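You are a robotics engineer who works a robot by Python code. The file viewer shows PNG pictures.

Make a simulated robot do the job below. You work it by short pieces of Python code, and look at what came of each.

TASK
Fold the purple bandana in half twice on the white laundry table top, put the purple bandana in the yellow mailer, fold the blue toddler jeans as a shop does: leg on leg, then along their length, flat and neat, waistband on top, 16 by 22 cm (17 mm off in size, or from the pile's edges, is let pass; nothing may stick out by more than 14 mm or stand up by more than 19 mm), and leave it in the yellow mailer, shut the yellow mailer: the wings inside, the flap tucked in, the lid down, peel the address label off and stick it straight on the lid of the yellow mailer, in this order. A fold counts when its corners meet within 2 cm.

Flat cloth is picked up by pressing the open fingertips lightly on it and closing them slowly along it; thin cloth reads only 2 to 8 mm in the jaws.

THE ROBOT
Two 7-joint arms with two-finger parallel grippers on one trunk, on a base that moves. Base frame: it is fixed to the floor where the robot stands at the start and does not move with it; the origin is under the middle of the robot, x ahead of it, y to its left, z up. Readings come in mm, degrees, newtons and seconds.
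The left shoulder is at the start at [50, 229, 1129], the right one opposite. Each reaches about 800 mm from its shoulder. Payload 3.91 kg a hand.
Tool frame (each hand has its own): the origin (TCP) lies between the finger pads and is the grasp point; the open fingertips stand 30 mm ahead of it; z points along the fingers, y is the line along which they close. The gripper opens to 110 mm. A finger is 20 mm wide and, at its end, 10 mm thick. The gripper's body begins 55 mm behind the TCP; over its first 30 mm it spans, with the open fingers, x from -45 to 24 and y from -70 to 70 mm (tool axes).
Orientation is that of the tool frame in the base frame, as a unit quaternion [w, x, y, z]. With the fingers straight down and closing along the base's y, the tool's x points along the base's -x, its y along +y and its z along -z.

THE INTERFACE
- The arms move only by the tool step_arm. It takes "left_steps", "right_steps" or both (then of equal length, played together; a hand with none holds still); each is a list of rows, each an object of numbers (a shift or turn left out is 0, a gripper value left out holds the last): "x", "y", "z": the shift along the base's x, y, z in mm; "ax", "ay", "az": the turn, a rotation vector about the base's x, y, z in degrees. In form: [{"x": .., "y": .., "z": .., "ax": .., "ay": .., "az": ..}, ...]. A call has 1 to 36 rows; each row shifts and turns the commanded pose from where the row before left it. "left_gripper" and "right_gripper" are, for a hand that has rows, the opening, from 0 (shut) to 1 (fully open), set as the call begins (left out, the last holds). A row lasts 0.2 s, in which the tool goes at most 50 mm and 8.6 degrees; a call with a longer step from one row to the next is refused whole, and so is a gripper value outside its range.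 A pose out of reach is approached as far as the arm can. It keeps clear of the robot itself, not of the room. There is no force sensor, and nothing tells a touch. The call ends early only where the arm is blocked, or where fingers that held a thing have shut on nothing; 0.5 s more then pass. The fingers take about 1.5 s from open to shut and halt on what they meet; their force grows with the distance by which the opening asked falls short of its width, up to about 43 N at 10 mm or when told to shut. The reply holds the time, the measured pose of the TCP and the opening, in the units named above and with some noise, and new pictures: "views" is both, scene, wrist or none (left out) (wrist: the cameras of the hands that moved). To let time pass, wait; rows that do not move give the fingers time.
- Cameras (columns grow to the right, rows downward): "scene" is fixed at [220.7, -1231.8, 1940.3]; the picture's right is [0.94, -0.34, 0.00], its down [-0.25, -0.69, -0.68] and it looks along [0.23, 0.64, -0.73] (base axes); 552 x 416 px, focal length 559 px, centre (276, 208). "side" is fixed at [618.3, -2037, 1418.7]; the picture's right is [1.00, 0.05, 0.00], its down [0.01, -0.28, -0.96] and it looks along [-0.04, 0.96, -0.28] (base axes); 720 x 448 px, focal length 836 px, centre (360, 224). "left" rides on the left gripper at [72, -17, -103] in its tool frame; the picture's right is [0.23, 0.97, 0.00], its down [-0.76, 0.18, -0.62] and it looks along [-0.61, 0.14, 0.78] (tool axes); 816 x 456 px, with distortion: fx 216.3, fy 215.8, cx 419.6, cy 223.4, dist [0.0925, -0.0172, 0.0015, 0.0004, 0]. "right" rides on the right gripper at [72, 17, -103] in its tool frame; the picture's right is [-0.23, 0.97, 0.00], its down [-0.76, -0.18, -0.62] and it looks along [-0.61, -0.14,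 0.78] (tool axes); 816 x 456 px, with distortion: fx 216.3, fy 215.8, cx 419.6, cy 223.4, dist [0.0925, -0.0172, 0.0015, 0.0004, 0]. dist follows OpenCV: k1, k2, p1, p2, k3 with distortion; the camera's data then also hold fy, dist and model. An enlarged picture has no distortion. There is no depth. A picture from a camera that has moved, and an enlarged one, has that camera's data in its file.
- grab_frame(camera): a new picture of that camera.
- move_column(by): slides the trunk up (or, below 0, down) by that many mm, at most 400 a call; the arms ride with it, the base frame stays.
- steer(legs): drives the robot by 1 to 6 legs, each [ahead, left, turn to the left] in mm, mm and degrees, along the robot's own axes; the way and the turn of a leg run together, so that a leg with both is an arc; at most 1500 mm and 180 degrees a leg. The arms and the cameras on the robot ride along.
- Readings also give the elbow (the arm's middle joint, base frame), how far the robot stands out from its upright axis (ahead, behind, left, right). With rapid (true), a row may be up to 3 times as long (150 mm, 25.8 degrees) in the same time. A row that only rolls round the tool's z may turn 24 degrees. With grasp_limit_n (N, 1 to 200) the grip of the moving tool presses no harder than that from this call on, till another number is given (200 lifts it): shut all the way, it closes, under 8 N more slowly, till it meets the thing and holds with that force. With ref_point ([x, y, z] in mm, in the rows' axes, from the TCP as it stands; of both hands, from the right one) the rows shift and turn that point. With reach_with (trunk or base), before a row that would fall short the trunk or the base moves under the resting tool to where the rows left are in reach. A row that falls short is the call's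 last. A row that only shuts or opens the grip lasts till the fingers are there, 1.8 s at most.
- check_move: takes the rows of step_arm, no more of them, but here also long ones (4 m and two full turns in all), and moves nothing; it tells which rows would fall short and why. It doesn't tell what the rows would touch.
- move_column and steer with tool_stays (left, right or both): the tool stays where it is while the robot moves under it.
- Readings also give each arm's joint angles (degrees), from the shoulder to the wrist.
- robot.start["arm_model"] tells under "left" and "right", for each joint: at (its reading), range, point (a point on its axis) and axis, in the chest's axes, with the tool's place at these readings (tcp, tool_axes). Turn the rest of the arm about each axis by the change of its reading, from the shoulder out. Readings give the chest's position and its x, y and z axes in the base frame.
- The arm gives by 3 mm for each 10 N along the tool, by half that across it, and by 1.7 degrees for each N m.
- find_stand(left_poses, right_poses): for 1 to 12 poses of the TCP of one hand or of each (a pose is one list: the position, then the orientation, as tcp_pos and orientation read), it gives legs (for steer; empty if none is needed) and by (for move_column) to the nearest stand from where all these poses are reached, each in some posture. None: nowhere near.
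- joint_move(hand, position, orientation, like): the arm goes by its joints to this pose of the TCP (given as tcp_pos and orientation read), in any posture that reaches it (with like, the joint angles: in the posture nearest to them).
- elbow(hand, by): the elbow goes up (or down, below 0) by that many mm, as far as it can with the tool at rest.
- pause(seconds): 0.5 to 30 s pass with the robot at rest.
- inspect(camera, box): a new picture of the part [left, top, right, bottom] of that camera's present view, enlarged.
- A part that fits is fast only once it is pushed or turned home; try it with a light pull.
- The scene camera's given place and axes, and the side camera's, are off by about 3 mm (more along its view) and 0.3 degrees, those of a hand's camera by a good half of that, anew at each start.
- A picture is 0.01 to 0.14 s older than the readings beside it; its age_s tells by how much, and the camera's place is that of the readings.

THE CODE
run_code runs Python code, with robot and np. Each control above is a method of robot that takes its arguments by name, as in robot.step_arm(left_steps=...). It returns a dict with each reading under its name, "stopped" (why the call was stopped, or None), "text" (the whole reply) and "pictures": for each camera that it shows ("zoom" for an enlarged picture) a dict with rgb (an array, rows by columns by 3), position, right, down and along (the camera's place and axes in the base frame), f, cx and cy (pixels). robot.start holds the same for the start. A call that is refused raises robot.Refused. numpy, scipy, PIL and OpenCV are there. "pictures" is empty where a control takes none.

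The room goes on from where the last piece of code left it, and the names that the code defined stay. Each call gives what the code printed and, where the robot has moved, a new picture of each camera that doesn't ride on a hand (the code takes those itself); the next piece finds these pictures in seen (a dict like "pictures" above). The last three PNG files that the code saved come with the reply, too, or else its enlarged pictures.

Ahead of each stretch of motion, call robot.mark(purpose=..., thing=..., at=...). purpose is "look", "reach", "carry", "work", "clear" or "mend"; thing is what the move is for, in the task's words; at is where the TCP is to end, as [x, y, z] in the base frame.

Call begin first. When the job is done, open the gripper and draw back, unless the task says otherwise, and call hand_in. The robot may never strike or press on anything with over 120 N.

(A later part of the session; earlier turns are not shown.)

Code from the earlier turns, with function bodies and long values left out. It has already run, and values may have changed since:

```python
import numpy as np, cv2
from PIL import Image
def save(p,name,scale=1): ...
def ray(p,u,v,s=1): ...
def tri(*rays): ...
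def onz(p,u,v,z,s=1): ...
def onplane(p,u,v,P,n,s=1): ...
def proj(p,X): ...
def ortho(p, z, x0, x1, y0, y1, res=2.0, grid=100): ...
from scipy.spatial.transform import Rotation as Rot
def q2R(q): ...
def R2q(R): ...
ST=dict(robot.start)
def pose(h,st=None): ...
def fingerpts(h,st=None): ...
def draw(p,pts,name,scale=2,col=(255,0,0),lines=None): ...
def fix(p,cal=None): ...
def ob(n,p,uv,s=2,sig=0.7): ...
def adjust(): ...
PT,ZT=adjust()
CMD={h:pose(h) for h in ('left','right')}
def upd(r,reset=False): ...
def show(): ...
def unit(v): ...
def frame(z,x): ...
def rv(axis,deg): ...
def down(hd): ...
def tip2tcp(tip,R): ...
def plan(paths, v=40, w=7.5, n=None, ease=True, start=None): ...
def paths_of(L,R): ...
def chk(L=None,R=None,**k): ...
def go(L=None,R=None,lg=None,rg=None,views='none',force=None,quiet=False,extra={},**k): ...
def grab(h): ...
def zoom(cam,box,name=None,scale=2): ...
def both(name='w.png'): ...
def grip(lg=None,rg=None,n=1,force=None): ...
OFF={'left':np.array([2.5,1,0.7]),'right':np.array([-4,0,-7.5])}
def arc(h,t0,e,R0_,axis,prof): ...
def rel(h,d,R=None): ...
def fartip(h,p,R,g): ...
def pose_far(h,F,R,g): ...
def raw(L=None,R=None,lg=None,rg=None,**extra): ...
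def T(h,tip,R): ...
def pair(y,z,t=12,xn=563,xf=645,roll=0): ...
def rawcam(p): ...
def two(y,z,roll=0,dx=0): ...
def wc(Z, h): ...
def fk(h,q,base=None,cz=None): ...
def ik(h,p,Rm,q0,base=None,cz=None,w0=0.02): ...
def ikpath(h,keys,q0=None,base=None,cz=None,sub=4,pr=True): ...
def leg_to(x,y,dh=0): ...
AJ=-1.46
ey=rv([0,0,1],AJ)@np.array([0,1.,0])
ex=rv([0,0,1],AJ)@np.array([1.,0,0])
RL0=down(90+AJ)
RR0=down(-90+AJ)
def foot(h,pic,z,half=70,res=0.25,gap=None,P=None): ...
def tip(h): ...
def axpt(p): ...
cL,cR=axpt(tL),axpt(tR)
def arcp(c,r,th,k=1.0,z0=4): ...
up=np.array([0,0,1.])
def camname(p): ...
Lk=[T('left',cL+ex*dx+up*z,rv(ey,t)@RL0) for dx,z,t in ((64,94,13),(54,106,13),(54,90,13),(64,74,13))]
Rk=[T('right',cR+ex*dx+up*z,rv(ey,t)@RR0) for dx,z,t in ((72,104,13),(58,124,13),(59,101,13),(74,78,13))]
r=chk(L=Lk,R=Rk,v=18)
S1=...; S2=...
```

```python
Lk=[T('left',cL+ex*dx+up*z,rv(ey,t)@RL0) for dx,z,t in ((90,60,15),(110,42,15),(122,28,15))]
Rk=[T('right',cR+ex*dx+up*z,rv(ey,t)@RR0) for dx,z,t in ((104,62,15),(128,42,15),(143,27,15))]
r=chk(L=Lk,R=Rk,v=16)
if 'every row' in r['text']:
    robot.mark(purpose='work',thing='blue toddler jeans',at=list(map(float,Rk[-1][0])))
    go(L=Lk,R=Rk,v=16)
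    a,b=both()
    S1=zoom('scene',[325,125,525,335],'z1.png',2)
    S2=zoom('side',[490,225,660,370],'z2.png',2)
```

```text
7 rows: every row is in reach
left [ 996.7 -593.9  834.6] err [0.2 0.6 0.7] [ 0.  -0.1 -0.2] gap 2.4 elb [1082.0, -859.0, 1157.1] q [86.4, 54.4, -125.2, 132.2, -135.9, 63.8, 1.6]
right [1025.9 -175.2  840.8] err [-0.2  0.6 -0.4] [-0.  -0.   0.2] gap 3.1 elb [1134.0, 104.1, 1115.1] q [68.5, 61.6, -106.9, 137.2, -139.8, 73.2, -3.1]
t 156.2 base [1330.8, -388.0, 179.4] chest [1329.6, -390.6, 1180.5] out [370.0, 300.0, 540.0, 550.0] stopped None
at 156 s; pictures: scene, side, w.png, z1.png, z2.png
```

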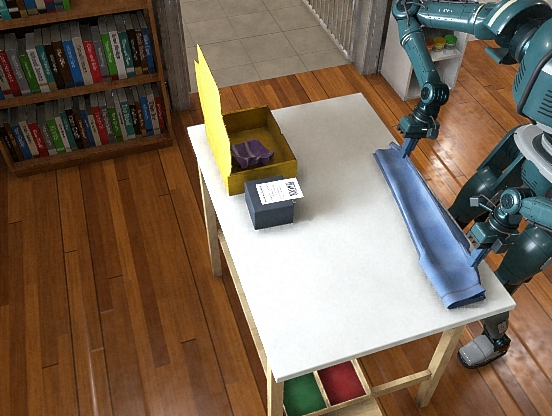

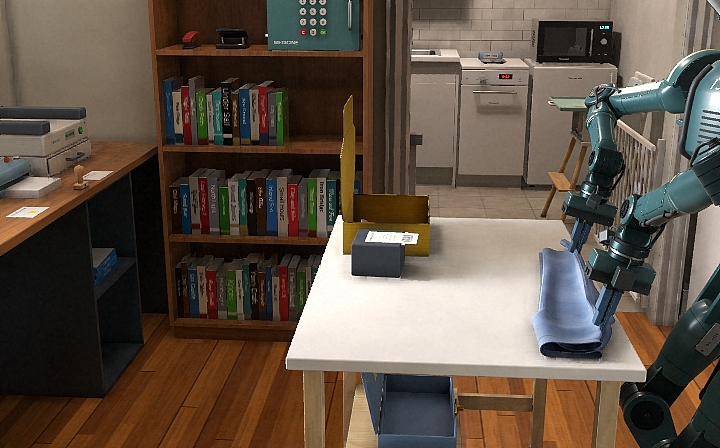

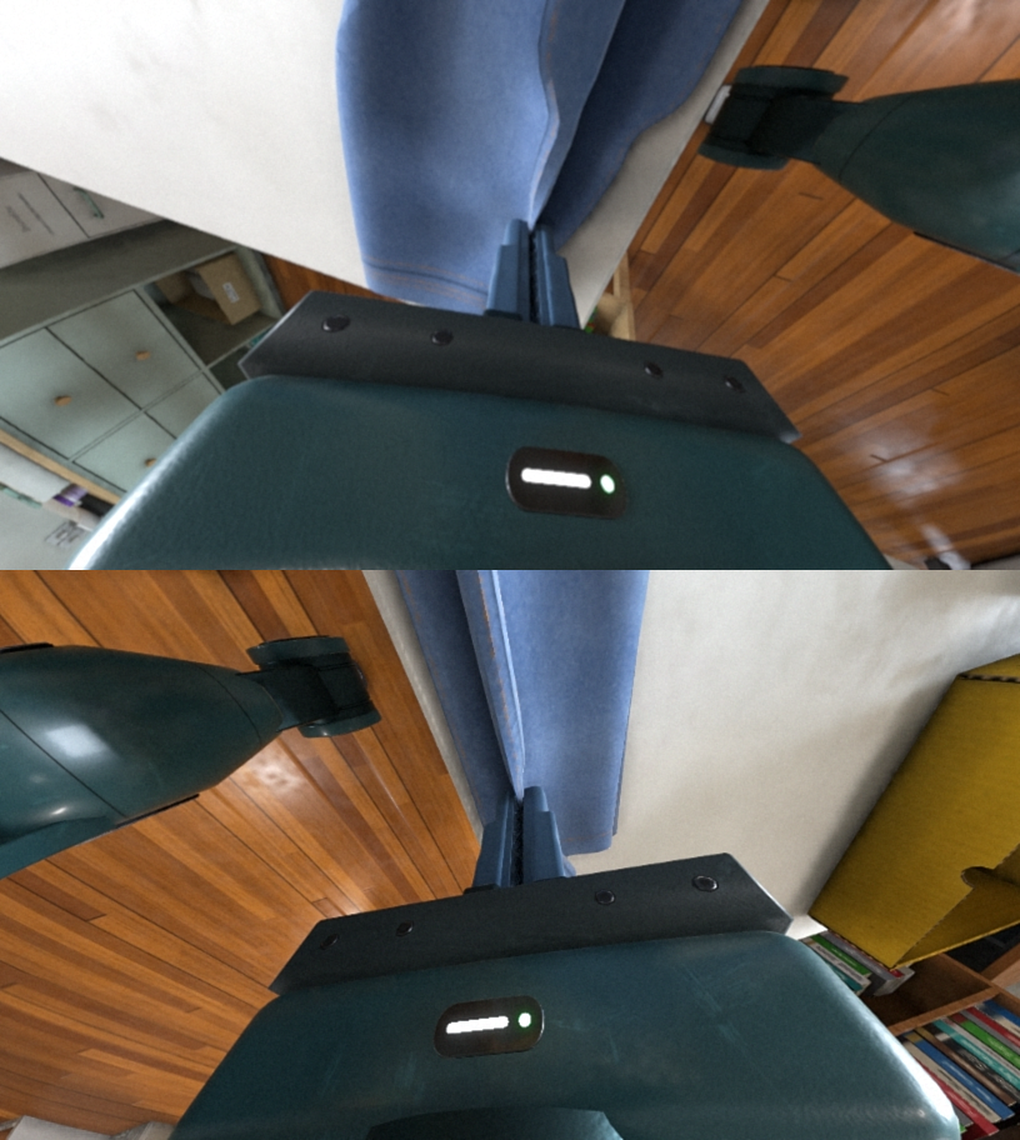

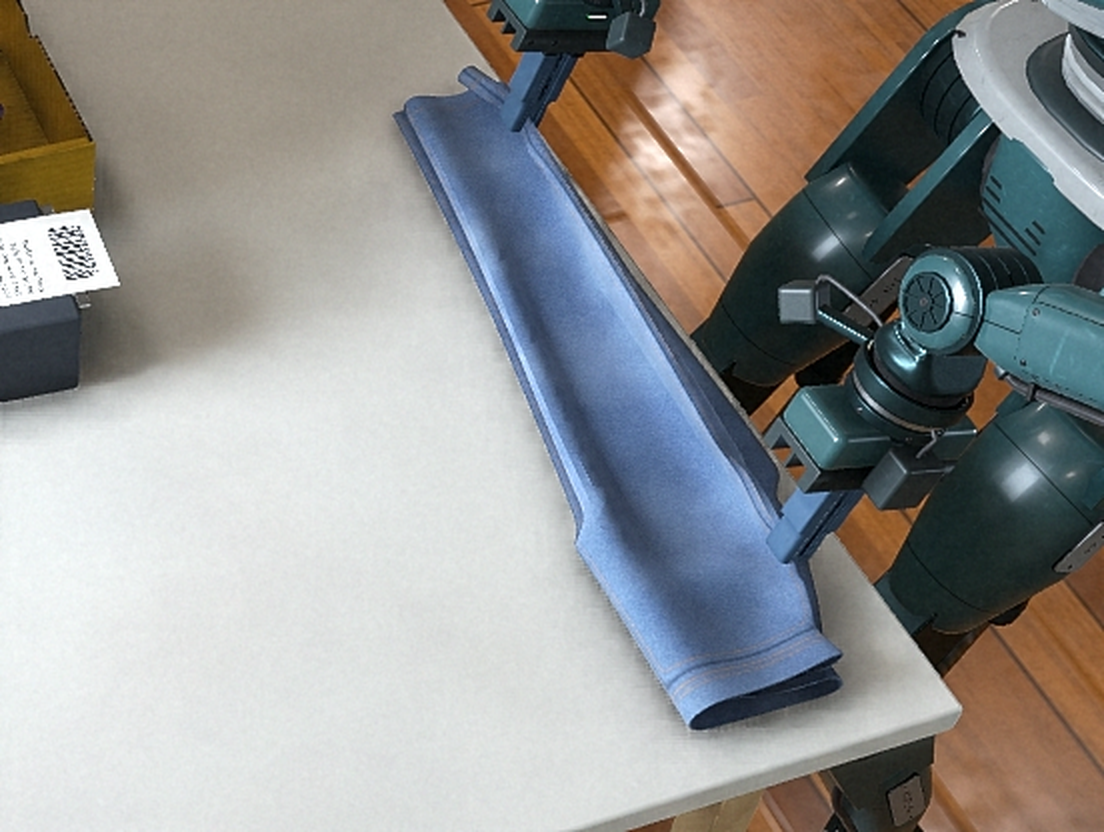

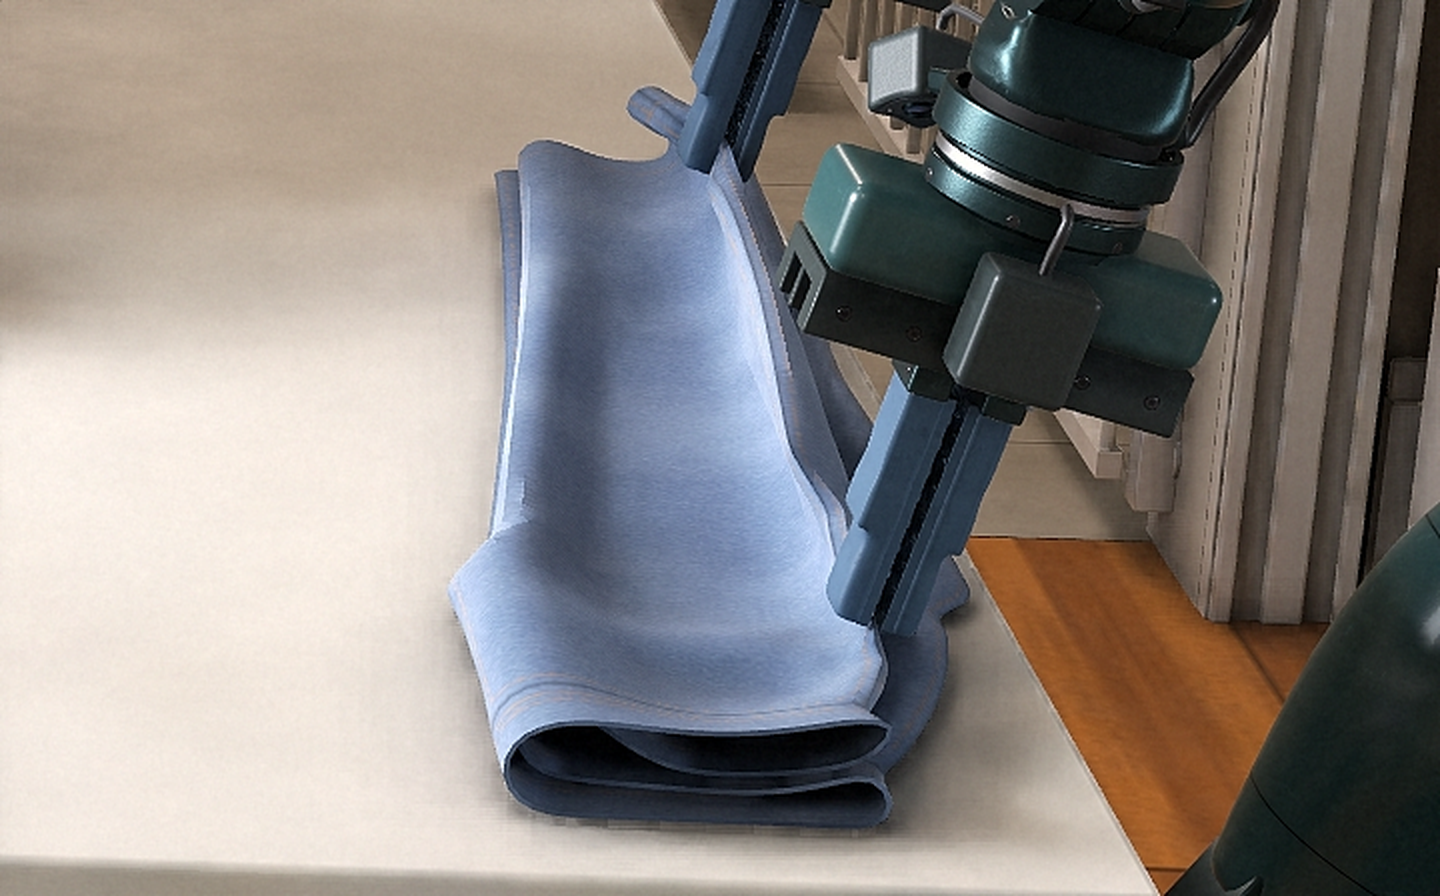

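```python
robot.mark(purpose='clear',thing='blue toddler jeans',at=list(map(float,CMD['right'][0]+14*ex+8*up)))
r=raw(L=[rel('left',c*ex+z*up) for c,z in ((8,2),(13,5),(15,8))],R=[rel('right',c*ex+z*up) for c,z in ((8,2),(13,5),(15,8))],lg=30,rg=30)
a,b=both()
S1=zoom('scene',[325,125,525,335],'z1.png',2)
S2=zoom('side',[490,225,660,370],'z2.png',2)
```

```text
left [1011.7 -594.2  842.4] err [0.3 0.7 0.5] [ 0.  -0.1 -0. ] gap 30.3 elb [1088.1, -865.0, 1158.0] q [86.8, 55.9, -125.4, 135.8, -136.8, 65.8, 2.9]
right [1040.7 -176.9  848.8] err [-0.4 -0.7 -0.4] [ 0.  -0.   0.3] gap 30.3 elb [1136.0, 105.9, 1119.2] q [70.2, 62.3, -109.1, 140.7, -140.6, 74.7, -0.7]
t 157.7 base [1330.8, -388.0, 179.4] chest [1329.6, -390.4, 1179.6] out [360.0, 300.0, 540.0, 560.0] stopped None
at 158 s; pictures: scene, side, w.png, z1.png, z2.png
```

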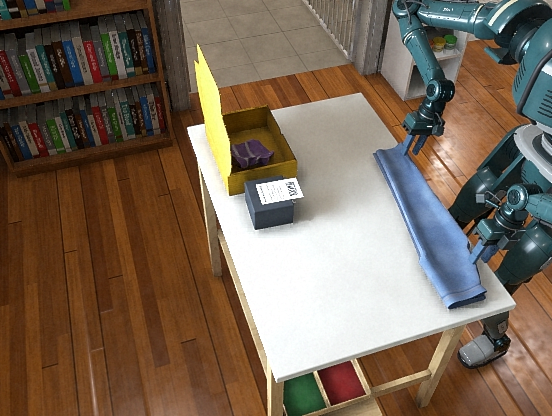

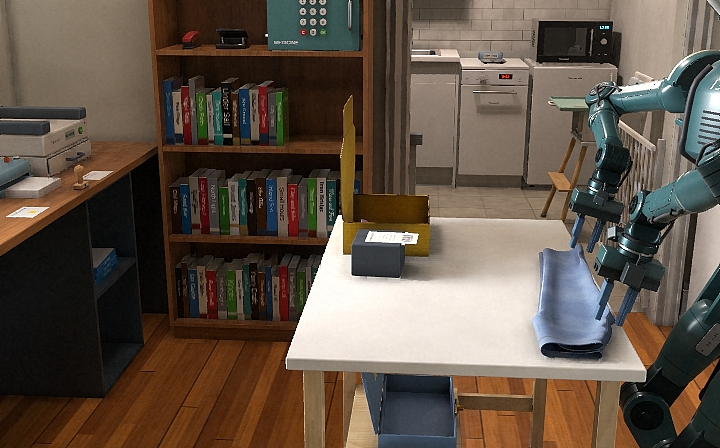

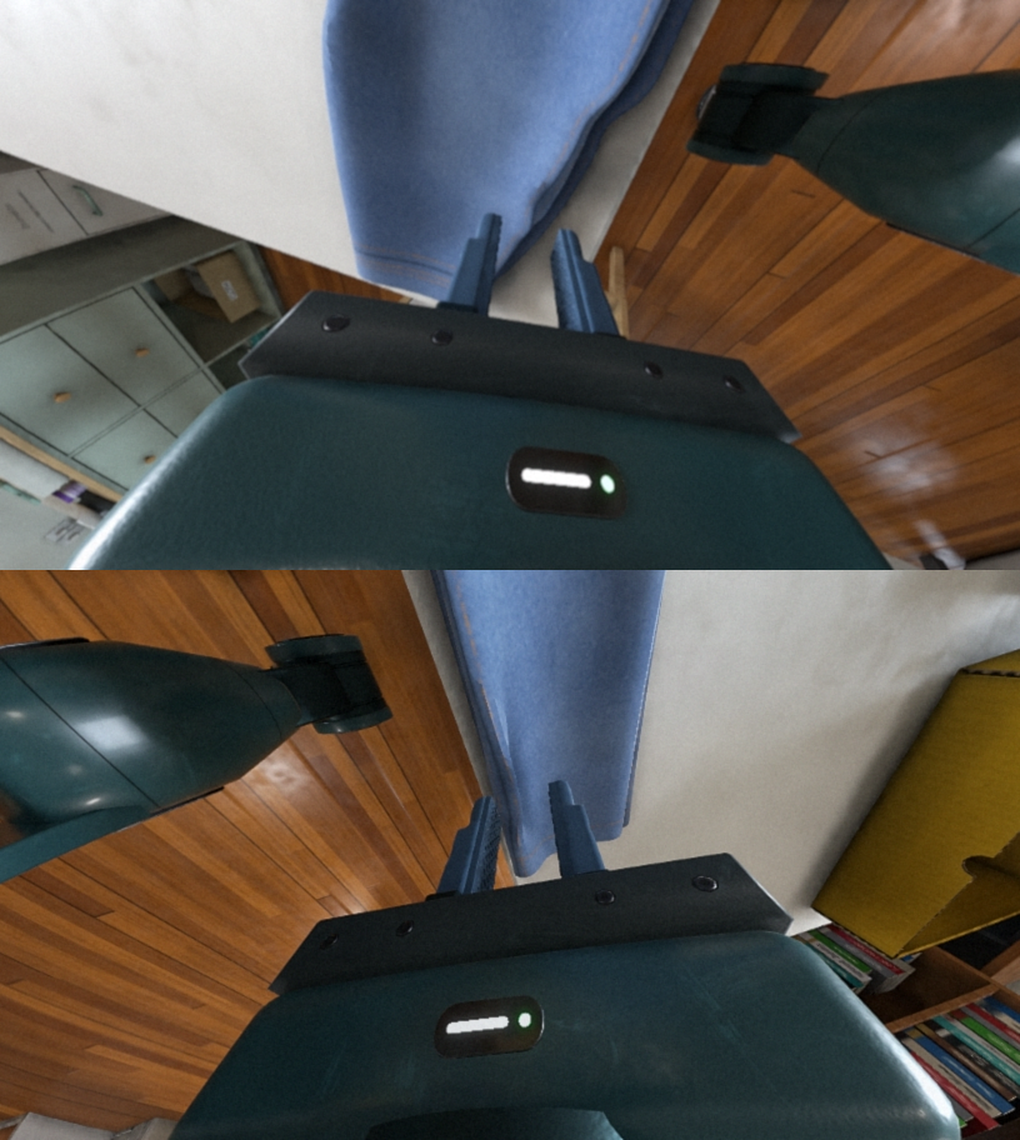

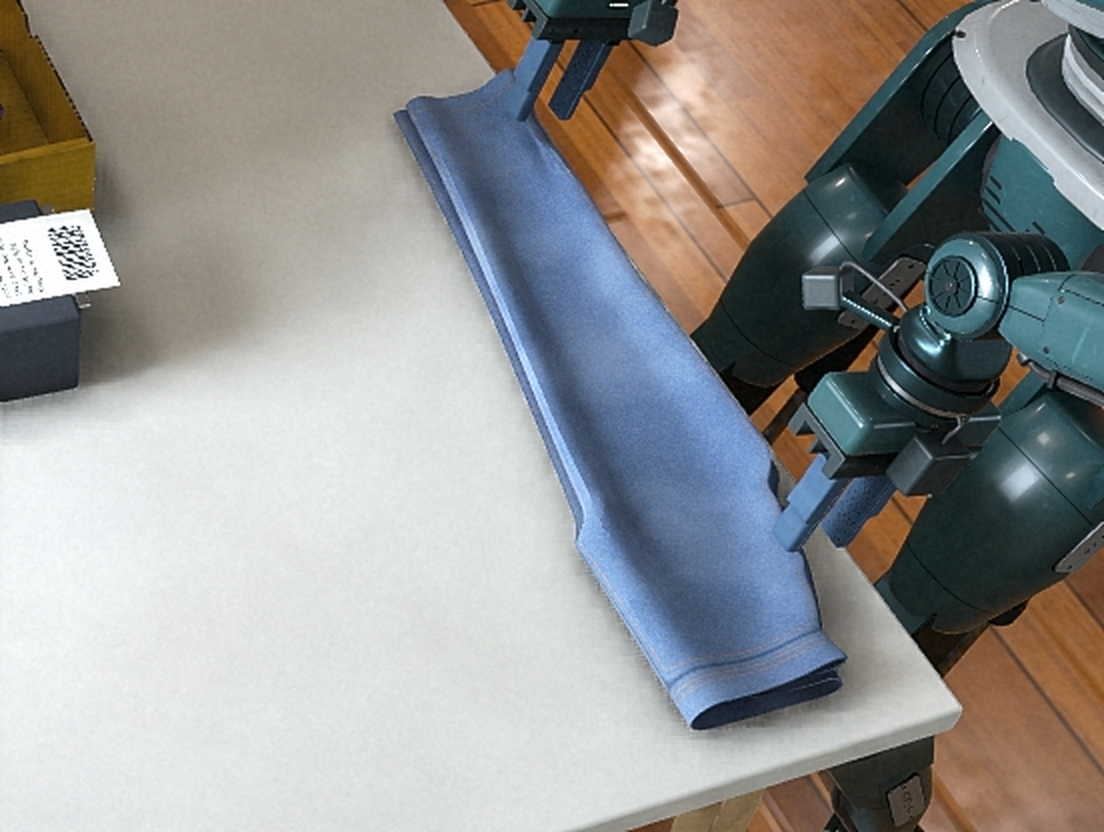

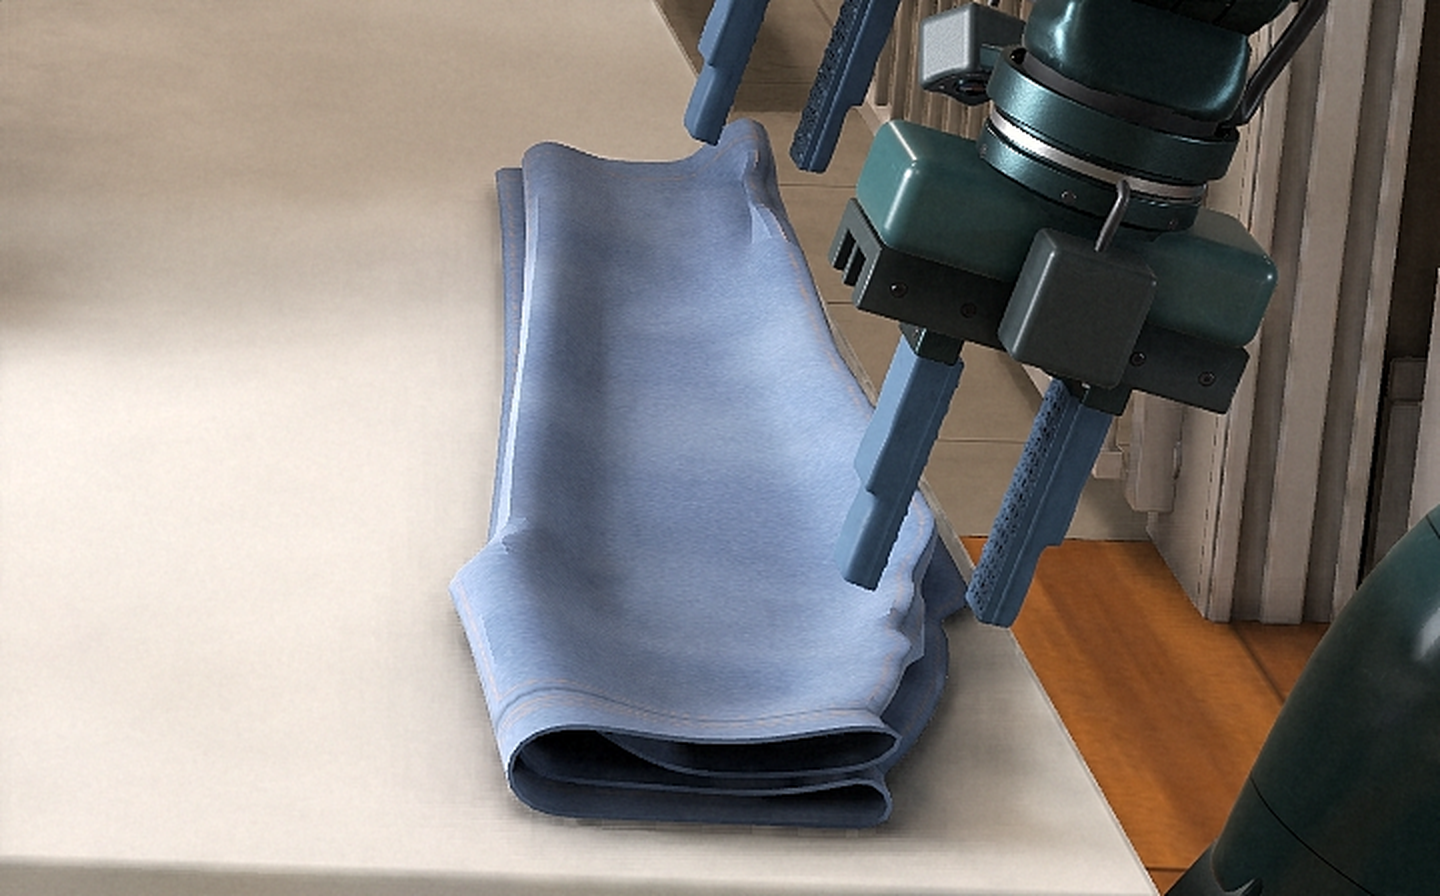

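```python
Image.fromarray(ortho(S1,ZT+14,830,1080,-740,-60,res=0.55,grid=50)).save('z3.png')
Sb=zoom('side',[520,150,720,448],'z2.png',2)
Sc=zoom('scene',[380,100,552,400],'z1.png',2)
print(ST['chest position'],ST['trunk travel left (down, up)'])
```

```text
[1329.6, -390.4, 1179.6] [-400.0, 103.0]
at 158 s; pictures: z3.png, z2.png, z1.png
```

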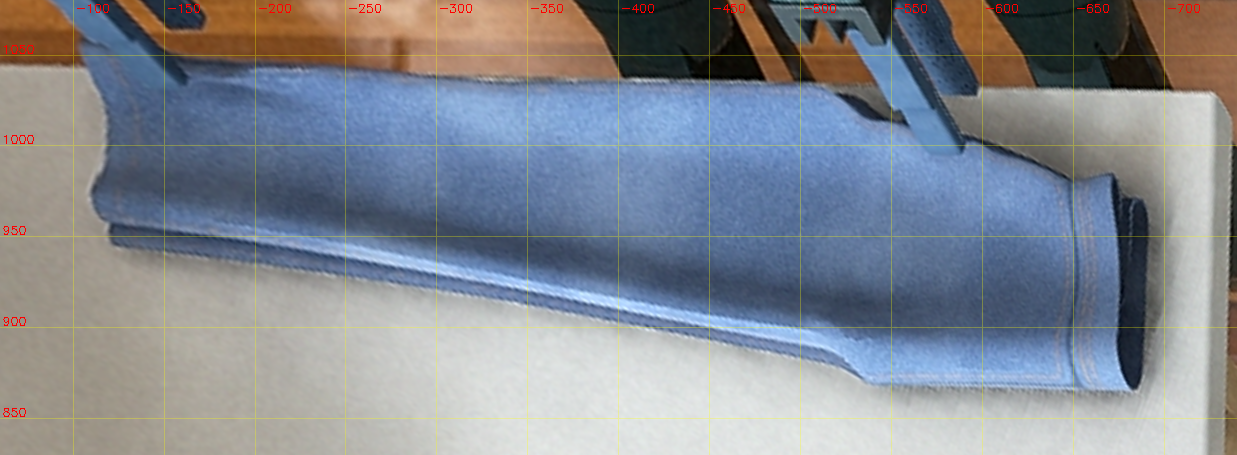

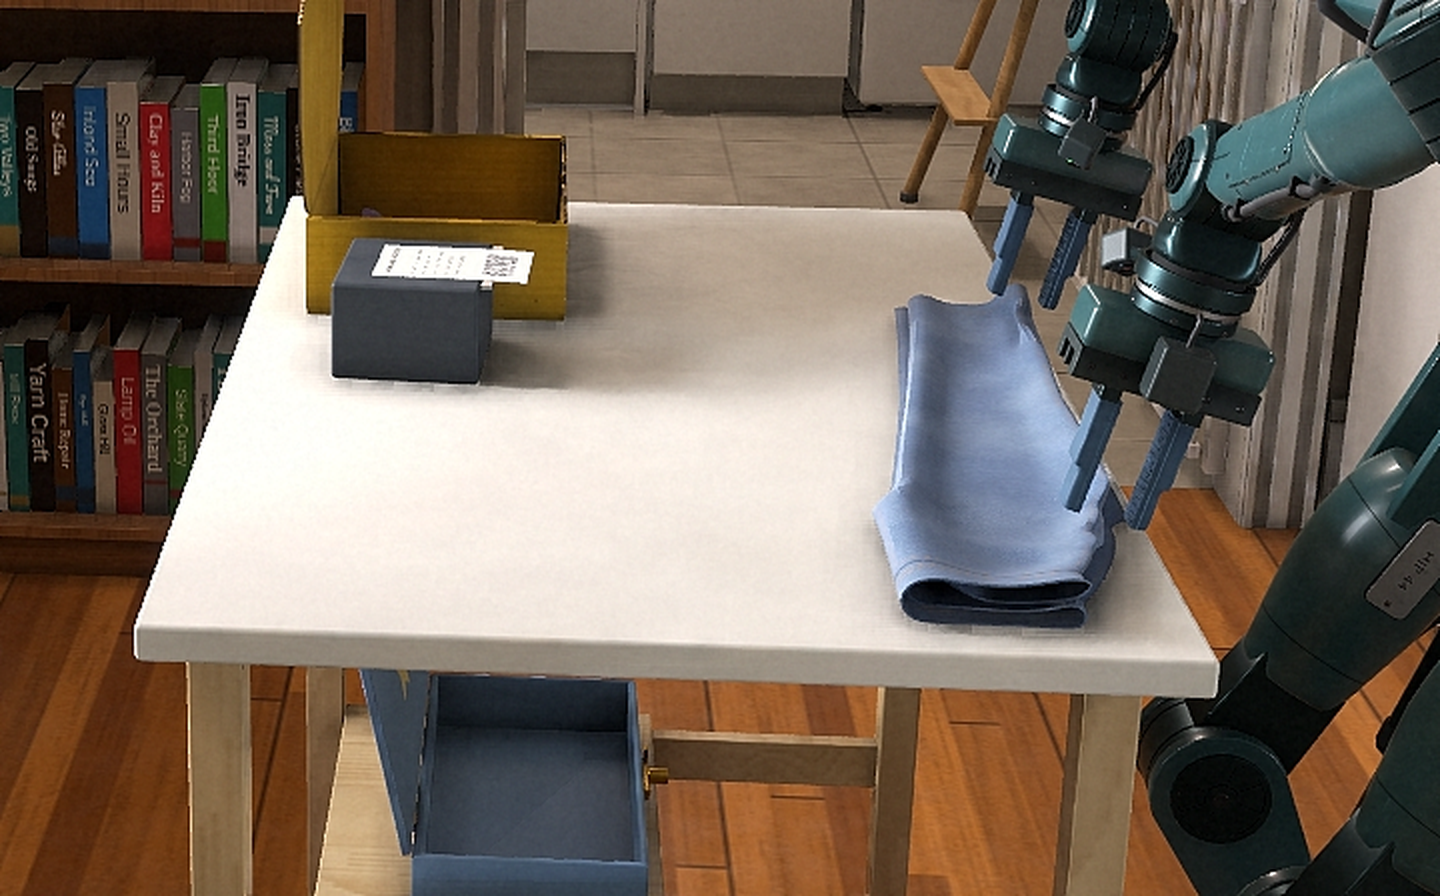

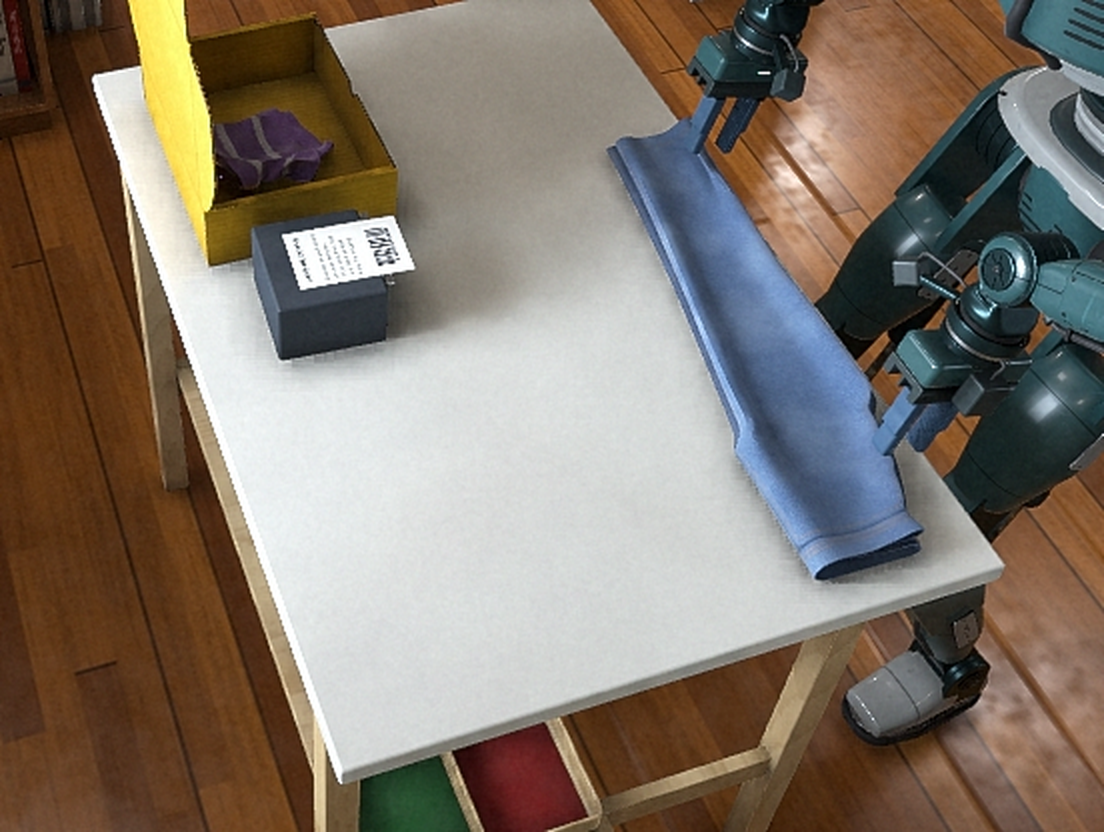

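```python
def ony(p,u,v,y,s=2):
    o,d=ray(p,u,v,s); return (o+d*(y-o[1])/d[1]).round(0)
for yy in (-170,-230,-290):
    print(yy,[tuple(ony(Sb,u_,v_,yy)[[0,2]]) for u_,v_ in ((1440,345),(1360,465),(1310,520),(1250,630),(1141,740))])
print(tri(ray(Sb,1395,455,2),ray(Sc,935,190,2)))
def clampR(p,beta):  # fingers toward +y, pitched down by p, leaning toward the robot by beta (in the cloth's plane); camera on the -x side
    d=np.cos(np.radians(p))*ey-np.sin(np.radians(p))*up
    z=np.cos(np.radians(beta))*d-np.sin(np.radians(beta))*ex
    return frame(z,-ex)
def cuffR(t): return rv(ex,-t)@down(180+AJ)
print(cuffR(13)[:,2],clampR(35,22).round(2))
base=(1330.8,-388,179.4)
ql,_=ikpath('left',[T('left',(960,-640,860),clampR(70,10)@rv([0,0,1],-40)),T('left',(935,-670,740),clampR(35,22)),T('left',(935,-725,782),clampR(35,22)),T('left',(935,-620,1060),clampR(55,22))],base=base,cz=1180)
qr,_=ikpath('right',[T('right',(998,-190,850),cuffR(13)),T('right',(998,-190,778),cuffR(13)),T('right',(995,-300,1050),cuffR(25))],base=base,cz=1180)
base=(1140,-180,180)
ikpath('left',[T('left',(745,-410,1110),clampR(55,22)),T('left',(570,-130,1250),clampR(60,22)),T('left',(570,-108,1225),clampR(60,22)),T('left',(574,113,1000),clampR(45,22)),T('left',(569,-70,820),clampR(40,22))],q0=ql,base=base,cz=1220)
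ikpath('right',[T('right',(805,-90,1100),cuffR(25)),T('right',(632,20,1000),cuffR(25)),T('right',(632,-10,800),cuffR(25))],q0=qr,base=base,cz=1220)
```

```text
-170 [(np.float64(1358.0), np.float64(780.0)), (np.float64(1308.0), np.float64(680.0)), (np.float64(1275.0), np.float64(633.0)), (np.float64(1238.0), np.float64(537.0)), (np.float64(1161.0), np.float64(437.0))]
-230 [(np.float64(1334.0), np.float64(801.0)), (np.float64(1286.0), np.float64(704.0)), (np.float64(1254.0), np.float64(658.0)), (np.float64(1218.0), np.float64(565.0)), (np.float64(1143.0), np.float64(469.0))]
-290 [(np.float64(1310.0), np.float64(821.0)), (np.float64(1264.0), np.float64(727.0)), (np.float64(1233.0), np.float64(683.0)), (np.float64(1198.0), np.float64(594.0)), (np.float64(1126.0), np.float64(500.0))]
(array([1308.9, -244.5,  720.7]), [4.3, 4.3])
[-0.00573154 -0.22487803 -0.97437006] [[-0.93  0.01 -0.36]
 [-0.28  0.57  0.77]
 [ 0.21  0.82 -0.53]]
left [ 968. -649.  887.] q [ 68.  79. -91. 125. -99.  53.  86.] err 0.0 0.0 elb [1204. -917. 1150.]
left [ 949. -692.  755.] q [ 14.  68. -58.  87. -27.  37. -40.] err 0.0 0.0 elb [1233. -898. 1057.]
left [ 949. -747.  797.] q [ 14.  76. -55.  86. -22.  44. -41.] err 0.0 0.0 elb [1243. -913. 1095.]
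left [ 949. -635. 1082.] q [ 35.  87. -24. 131. -75.  61.  47.] err 0.0 0.0 elb [1246. -925. 1171.]
right [1000. -182.  887.] q [  66.   66.  -87.  128. -103.   70.   63.] err 0.0 0.0 elb [1151.  117. 1122.]
right [1000. -182.  815.] q [  56.   62.  -88.  121. -113.   63.   61.] err 0.0 0.0 elb [1150.  107. 1089.]
right [ 997. -286. 1085.] q [ 90.  52. -73. 129. -75.  78.  79.] err 0.0 0.0 elb [1079.   76. 1185.]
left [ 759. -425. 1132.] q [ 39.  84. -24. 130. -76.  65.  49.] err 0.0 0.0 elb [1049. -716. 1198.]
left [ 584. -143. 1273.] q [102.  14. -69.  73. -91.  80.  67.] err 0.0 0.0 elb [ 793. -463. 1293.]
left [ 584. -121. 1248.] q [106.  13. -80.  74. -85.  71.  69.] err 0.0 0.0 elb [ 796. -458. 1309.]
left [ 588.   95. 1019.] q [  80.  -19.  -90.   44. -101.   36.   73.] err 0.0 0.0 elb [ 807. -291. 1171.]
left [583. -90. 837.] q [ 57.  10. -88.  61. -95.  20.  46.] err 0.0 0.0 elb [ 830. -445. 1053.]
right [ 807.  -76. 1135.] q [ 98.  54. -80. 129. -71.  75.  78.] err 0.0 0.0 elb [ 894.  288. 1251.]
right [ 634.   34. 1035.] q [ 86.  52. -87.  90. -73.  75.  37.] err 0.0 0.0 elb [ 885.  283. 1207.]
right [634.   4. 835.] q [ 64.  42. -88.  77. -83.  56.  28.] err 0.0 0.0 elb [ 870.  241. 1113.]
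at 158 s; pictures: none, as the robot has not moved
```

```python
def boxpts(x0,x1,y0,y1,z0,z1,st=4):
    g=[np.linspace(a_,b_,max(2,int(abs(b_-a_)/st)+1)) for a_,b_ in ((x0,x1),(y0,y1),(z0,z1))]
    P=np.array(np.meshgrid(*g,indexing='ij')).reshape(3,-1).T
    m=np.zeros(len(P),bool)
    for i in range(3): m|=(P[:,i]==g[i][0])|(P[:,i]==g[i][-1])
    return P[m]
def handparts(h,gap):
    s_=-17 if h=='left' else 17; g=gap/2
    return {'f+':np.vstack([boxpts(-10,10,g,g+10,5,30,3),boxpts(-11,11,g,g+15,-55,5)]),'f-':np.vstack([boxpts(-10,10,-g-10,-g,5,30,3),boxpts(-11,11,-g-15,-g,-55,5)]),
     'rail':boxpts(-24,24,-max(56,g+15),max(56,g+15),-112,-55),'back':boxpts(-45,-20,-16,16,-95,-55),'cam':boxpts(58,100,s_-22,s_+22,-140,-92),'wrist':boxpts(-40,40,-40,40,-230,-112,8)}
def world(h,P,gap): 
    p,Rm=P; return {k:v@Rm.T+p+OFF[h] for k,v in handparts(h,gap).items()}
def dbox(P,lo,hi,ang=-1.3,o=(0,0,0)):
    Q=(P-np.array(o))@rv([0,0,1],ang); lo=np.array(lo); hi=np.array(hi)
    d=np.maximum(lo-Q,Q-hi); return (np.linalg.norm(np.maximum(d,0),axis=1)+np.minimum(d.max(1),0)).min()
def d_table(P): return dbox(P,(-619,0,-31),(0,915,0),o=(1040,-719,ZT))
def upperT(pt,Rm,gap,h='left'): # pose with the upper finger's pad tip at pt
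    n=Rm[:,1]*np.sign(Rm[2,1]); return T(h,np.array(pt,float)-n*gap/2,Rm)
for p_,be,g,y0 in ((35,22,100,-632),(42,18,84,-638),(45,18,84,-638),(45,15,70,-640)):
    Rm=clampR(p_,be); P=upperT((935,y0,ZT+7),Rm,g)
    print(p_,be,g,{k:round(d_table(v),1) for k,v in world('left',P,g).items()},'wrist',(P[0]-190*Rm[:,2]).round(0))
```

```text
35 22 100 {'f+': np.float64(4.9), 'f-': np.float64(20.4), 'rail': np.float64(4.7), 'back': np.float64(-1.7), 'cam': np.float64(69.6), 'wrist': np.float64(51.7)} wrist [1016. -828.  860.]
42 18 84 {'f+': np.float64(4.9), 'f-': np.float64(3.2), 'rail': np.float64(19.8), 'back': np.float64(13.4), 'cam': np.float64(80.2), 'wrist': np.float64(69.1)} wrist [1002. -822.  893.]
45 18 84 {'f+': np.float64(4.8), 'f-': np.float64(1.6), 'rail': np.float64(23.0), 'back': np.float64(16.6), 'cam': np.float64(83.3), 'wrist': np.float64(72.3)} wrist [1002. -816.  902.]
45 15 70 {'f+': np.float64(5.2), 'f-': np.float64(-7.7), 'rail': np.float64(26.8), 'back': np.float64(22.8), 'cam': np.float64(83.6), 'wrist': np.float64(77.7)} wrist [ 991. -815.  909.]
at 158 s; pictures: none, as the robot has not moved
```

```python
def yawR(p,psi): return rv([0,0,1],psi)@clampR(p,0)
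for p_,ps,g,y0 in ((40,16,96,-638),(40,16,100,-640),(38,16,96,-640)):
    Rm=yawR(p_,ps); P=upperT((937,y0,ZT+7),Rm,g)
    print(p_,ps,g,{k:round(d_table(v),1) for k,v in world('left',P,g).items()},'wrist',(P[0]-190*Rm[:,2]).round(0))
RW=yawR(40,16); G=96
Pd=upperT((937,-640,ZT+7),RW,G)
Rc=CMD['left'][1]
def slerp(Ra,Rb,t): return Rot.from_rotvec(t*Rot.from_matrix(Rb@Ra.T).as_rotvec()).as_matrix()@Ra
print(np.degrees(Rot.from_matrix(RW@Rc.T).magnitude()))
Lk=[rel('left',[0,-8,35]),(np.array([985,-700,905]),slerp(Rc,RW,0.5)),(Pd[0]-RW[:,2]*105+[0,0,10],RW),(Pd[0]-RW[:,2]*45,RW)]
RC=cuffR(13); Rr=CMD['right'][1]
Rk=[rel('right',[0,0,35]),(np.array([1020,-165,925]),slerp(Rr,RC,0.5)),T('right',(1000,-150,885),RC),T('right',(998,-150,880),RC)]
rows,poses=plan(paths_of(Lk,Rk),v=40)
for P in poses['left']:
    w=world('left',P,G); print(P[0].round(0),min(round(d_table(v),0) for v in w.values()),'ymin',min(v[:,1].min() for v in w.values()).round(0),'zmin',min(v[:,2].min() for v in w.values()).round(0))
r=chk(L=Lk,R=Rk,v=40)
```

```text
40 16 96 {'f+': np.float64(7.0), 'f-': np.float64(12.1), 'rail': np.float64(21.2), 'back': np.float64(16.9), 'cam': np.float64(74.7), 'wrist': np.float64(73.6)} wrist [ 991. -829.  889.]
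40 16 100 {'f+': np.float64(7.0), 'f-': np.float64(17.4), 'rail': np.float64(22.7), 'back': np.float64(18.3), 'cam': np.float64(76.3), 'wrist': np.float64(75.0)} wrist [ 991. -833.  887.]
38 16 96 {'f+': np.float64(7.0), 'f-': np.float64(14.9), 'rail': np.float64(20.7), 'back': np.float64(16.1), 'cam': np.float64(74.7), 'wrist': np.float64(72.8)} wrist [ 991. -835.  882.]
118.99637195110162
[1011. -599.  863.] 44.0 ymin -646.0 zmin 820.0
[1011. -606.  880.] 61.0 ymin -655.0 zmin 837.0
[1010. -618.  887.] 71.0 ymin -677.0 zmin 846.0
[1007. -630.  892.] 79.0 ymin -703.0 zmin 855.0
[1003. -643.  897.] 86.0 ymin -730.0 zmin 863.0
[ 998. -656.  900.] 91.0 ymin -757.0 zmin 869.0
[ 994. -669.  903.] 89.0 ymin -784.0 zmin 867.0
[ 990. -682.  904.] 87.0 ymin -809.0 zmin 864.0
[ 986. -694.  905.] 84.0 ymin -833.0 zmin 861.0
[ 984. -704.  905.] 83.0 ymin -854.0 zmin 857.0
[ 983. -715.  903.] 81.0 ymin -875.0 zmin 852.0
[ 982. -727.  899.] 79.0 ymin -895.0 zmin 844.0
[ 981. -738.  893.] 77.0 ymin -914.0 zmin 836.0
[ 980. -748.  885.] 75.0 ymin -930.0 zmin 826.0
[ 979. -757.  875.] 72.0 ymin -943.0 zmin 814.0
[ 978. -764.  864.] 68.0 ymin -958.0 zmin 802.0
[ 976. -768.  852.] 62.0 ymin -971.0 zmin 789.0
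[ 972. -764.  835.] 53.0 ymin -971.0 zmin 772.0
[ 966. -740.  811.] 29.0 ymin -947.0 zmin 748.0
[ 963. -724.  795.] 15.0 ymin -931.0 zmin 732.0
20 rows: right hand would fall short: row 2 (row 2: joint 4 at its end (1 is at the shoulder); short by 10.0 mm and 1.0 degrees; another posture of the arm reaches the last pose; with reach_with the robot looks for a place from which the rows are in reach)
at 158 s; pictures: scene, side
```

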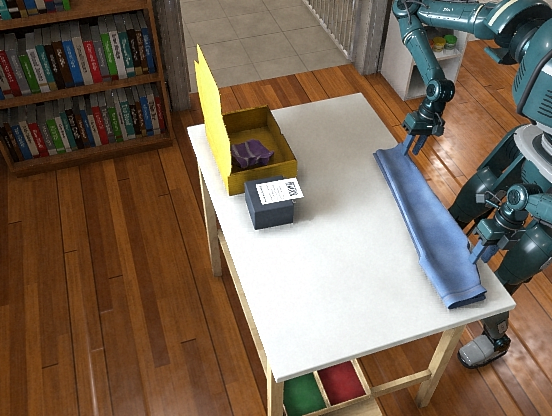

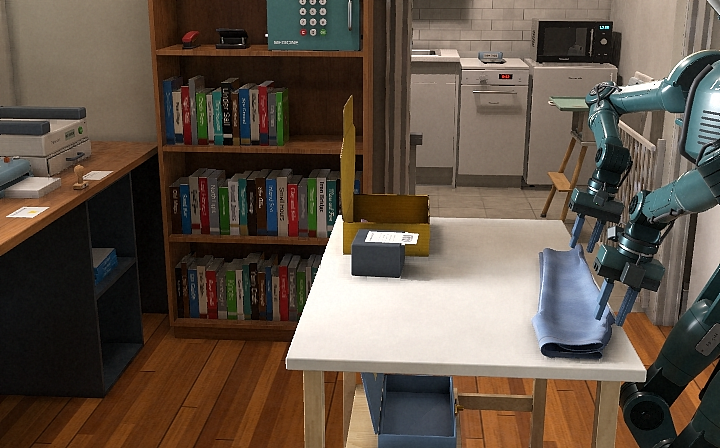

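```python
Rk=[rel('right',[-8,0,30],slerp(Rr,RC,0.12)),(np.array([1008,-165,915]),slerp(Rr,RC,0.55)),T('right',(998,-170,880),RC),T('right',(997,-172,875),RC)]
Lk=[rel('left',[-5,-8,35],slerp(Rc,RW,0.07)),(np.array([985,-700,905]),slerp(Rc,RW,0.5)),(Pd[0]-RW[:,2]*100+[0,0,10],RW),(Pd[0]-RW[:,2]*45,RW)]
r=chk(L=Lk,R=Rk,v=40)
if 'every row' in r['text']:
    robot.mark(purpose='reach',thing='blue toddler jeans',at=list(map(float,Lk[-1][0])))
    go(L=Lk,R=Rk,v=40,lg=G,rg=40)
    a,b=both()
    S1=zoom('scene',[345,215,545,365],'z1.png',2)
    S2=zoom('side',[490,255,690,410],'z2.png',2)
```

```text
20 rows: every row is in reach
left [ 962.9 -723.2  795.8] err [0.2 0.8 0.5] [0.1 0.  0.2] gap 95.9 elb [1192.1, -915.0, 1143.0] q [72.9, 76.4, -122.0, 91.7, -16.5, 39.2, -30.9]
right [ 998.5 -163.8  912.2] err [-0.2 -0.2  0.4] [ 0.   0.  -0.2] gap 40.1 elb [1166.2, 125.1, 1144.9] q [73.8, 70.1, -90.0, 129.5, -97.5, 70.5, 59.7]
t 162.3 base [1330.8, -388.0, 179.4] chest [1329.7, -390.4, 1179.4] out [440.0, 300.0, 580.0, 570.0] stopped None
at 162 s; pictures: scene, side, w.png, z1.png, z2.png
```

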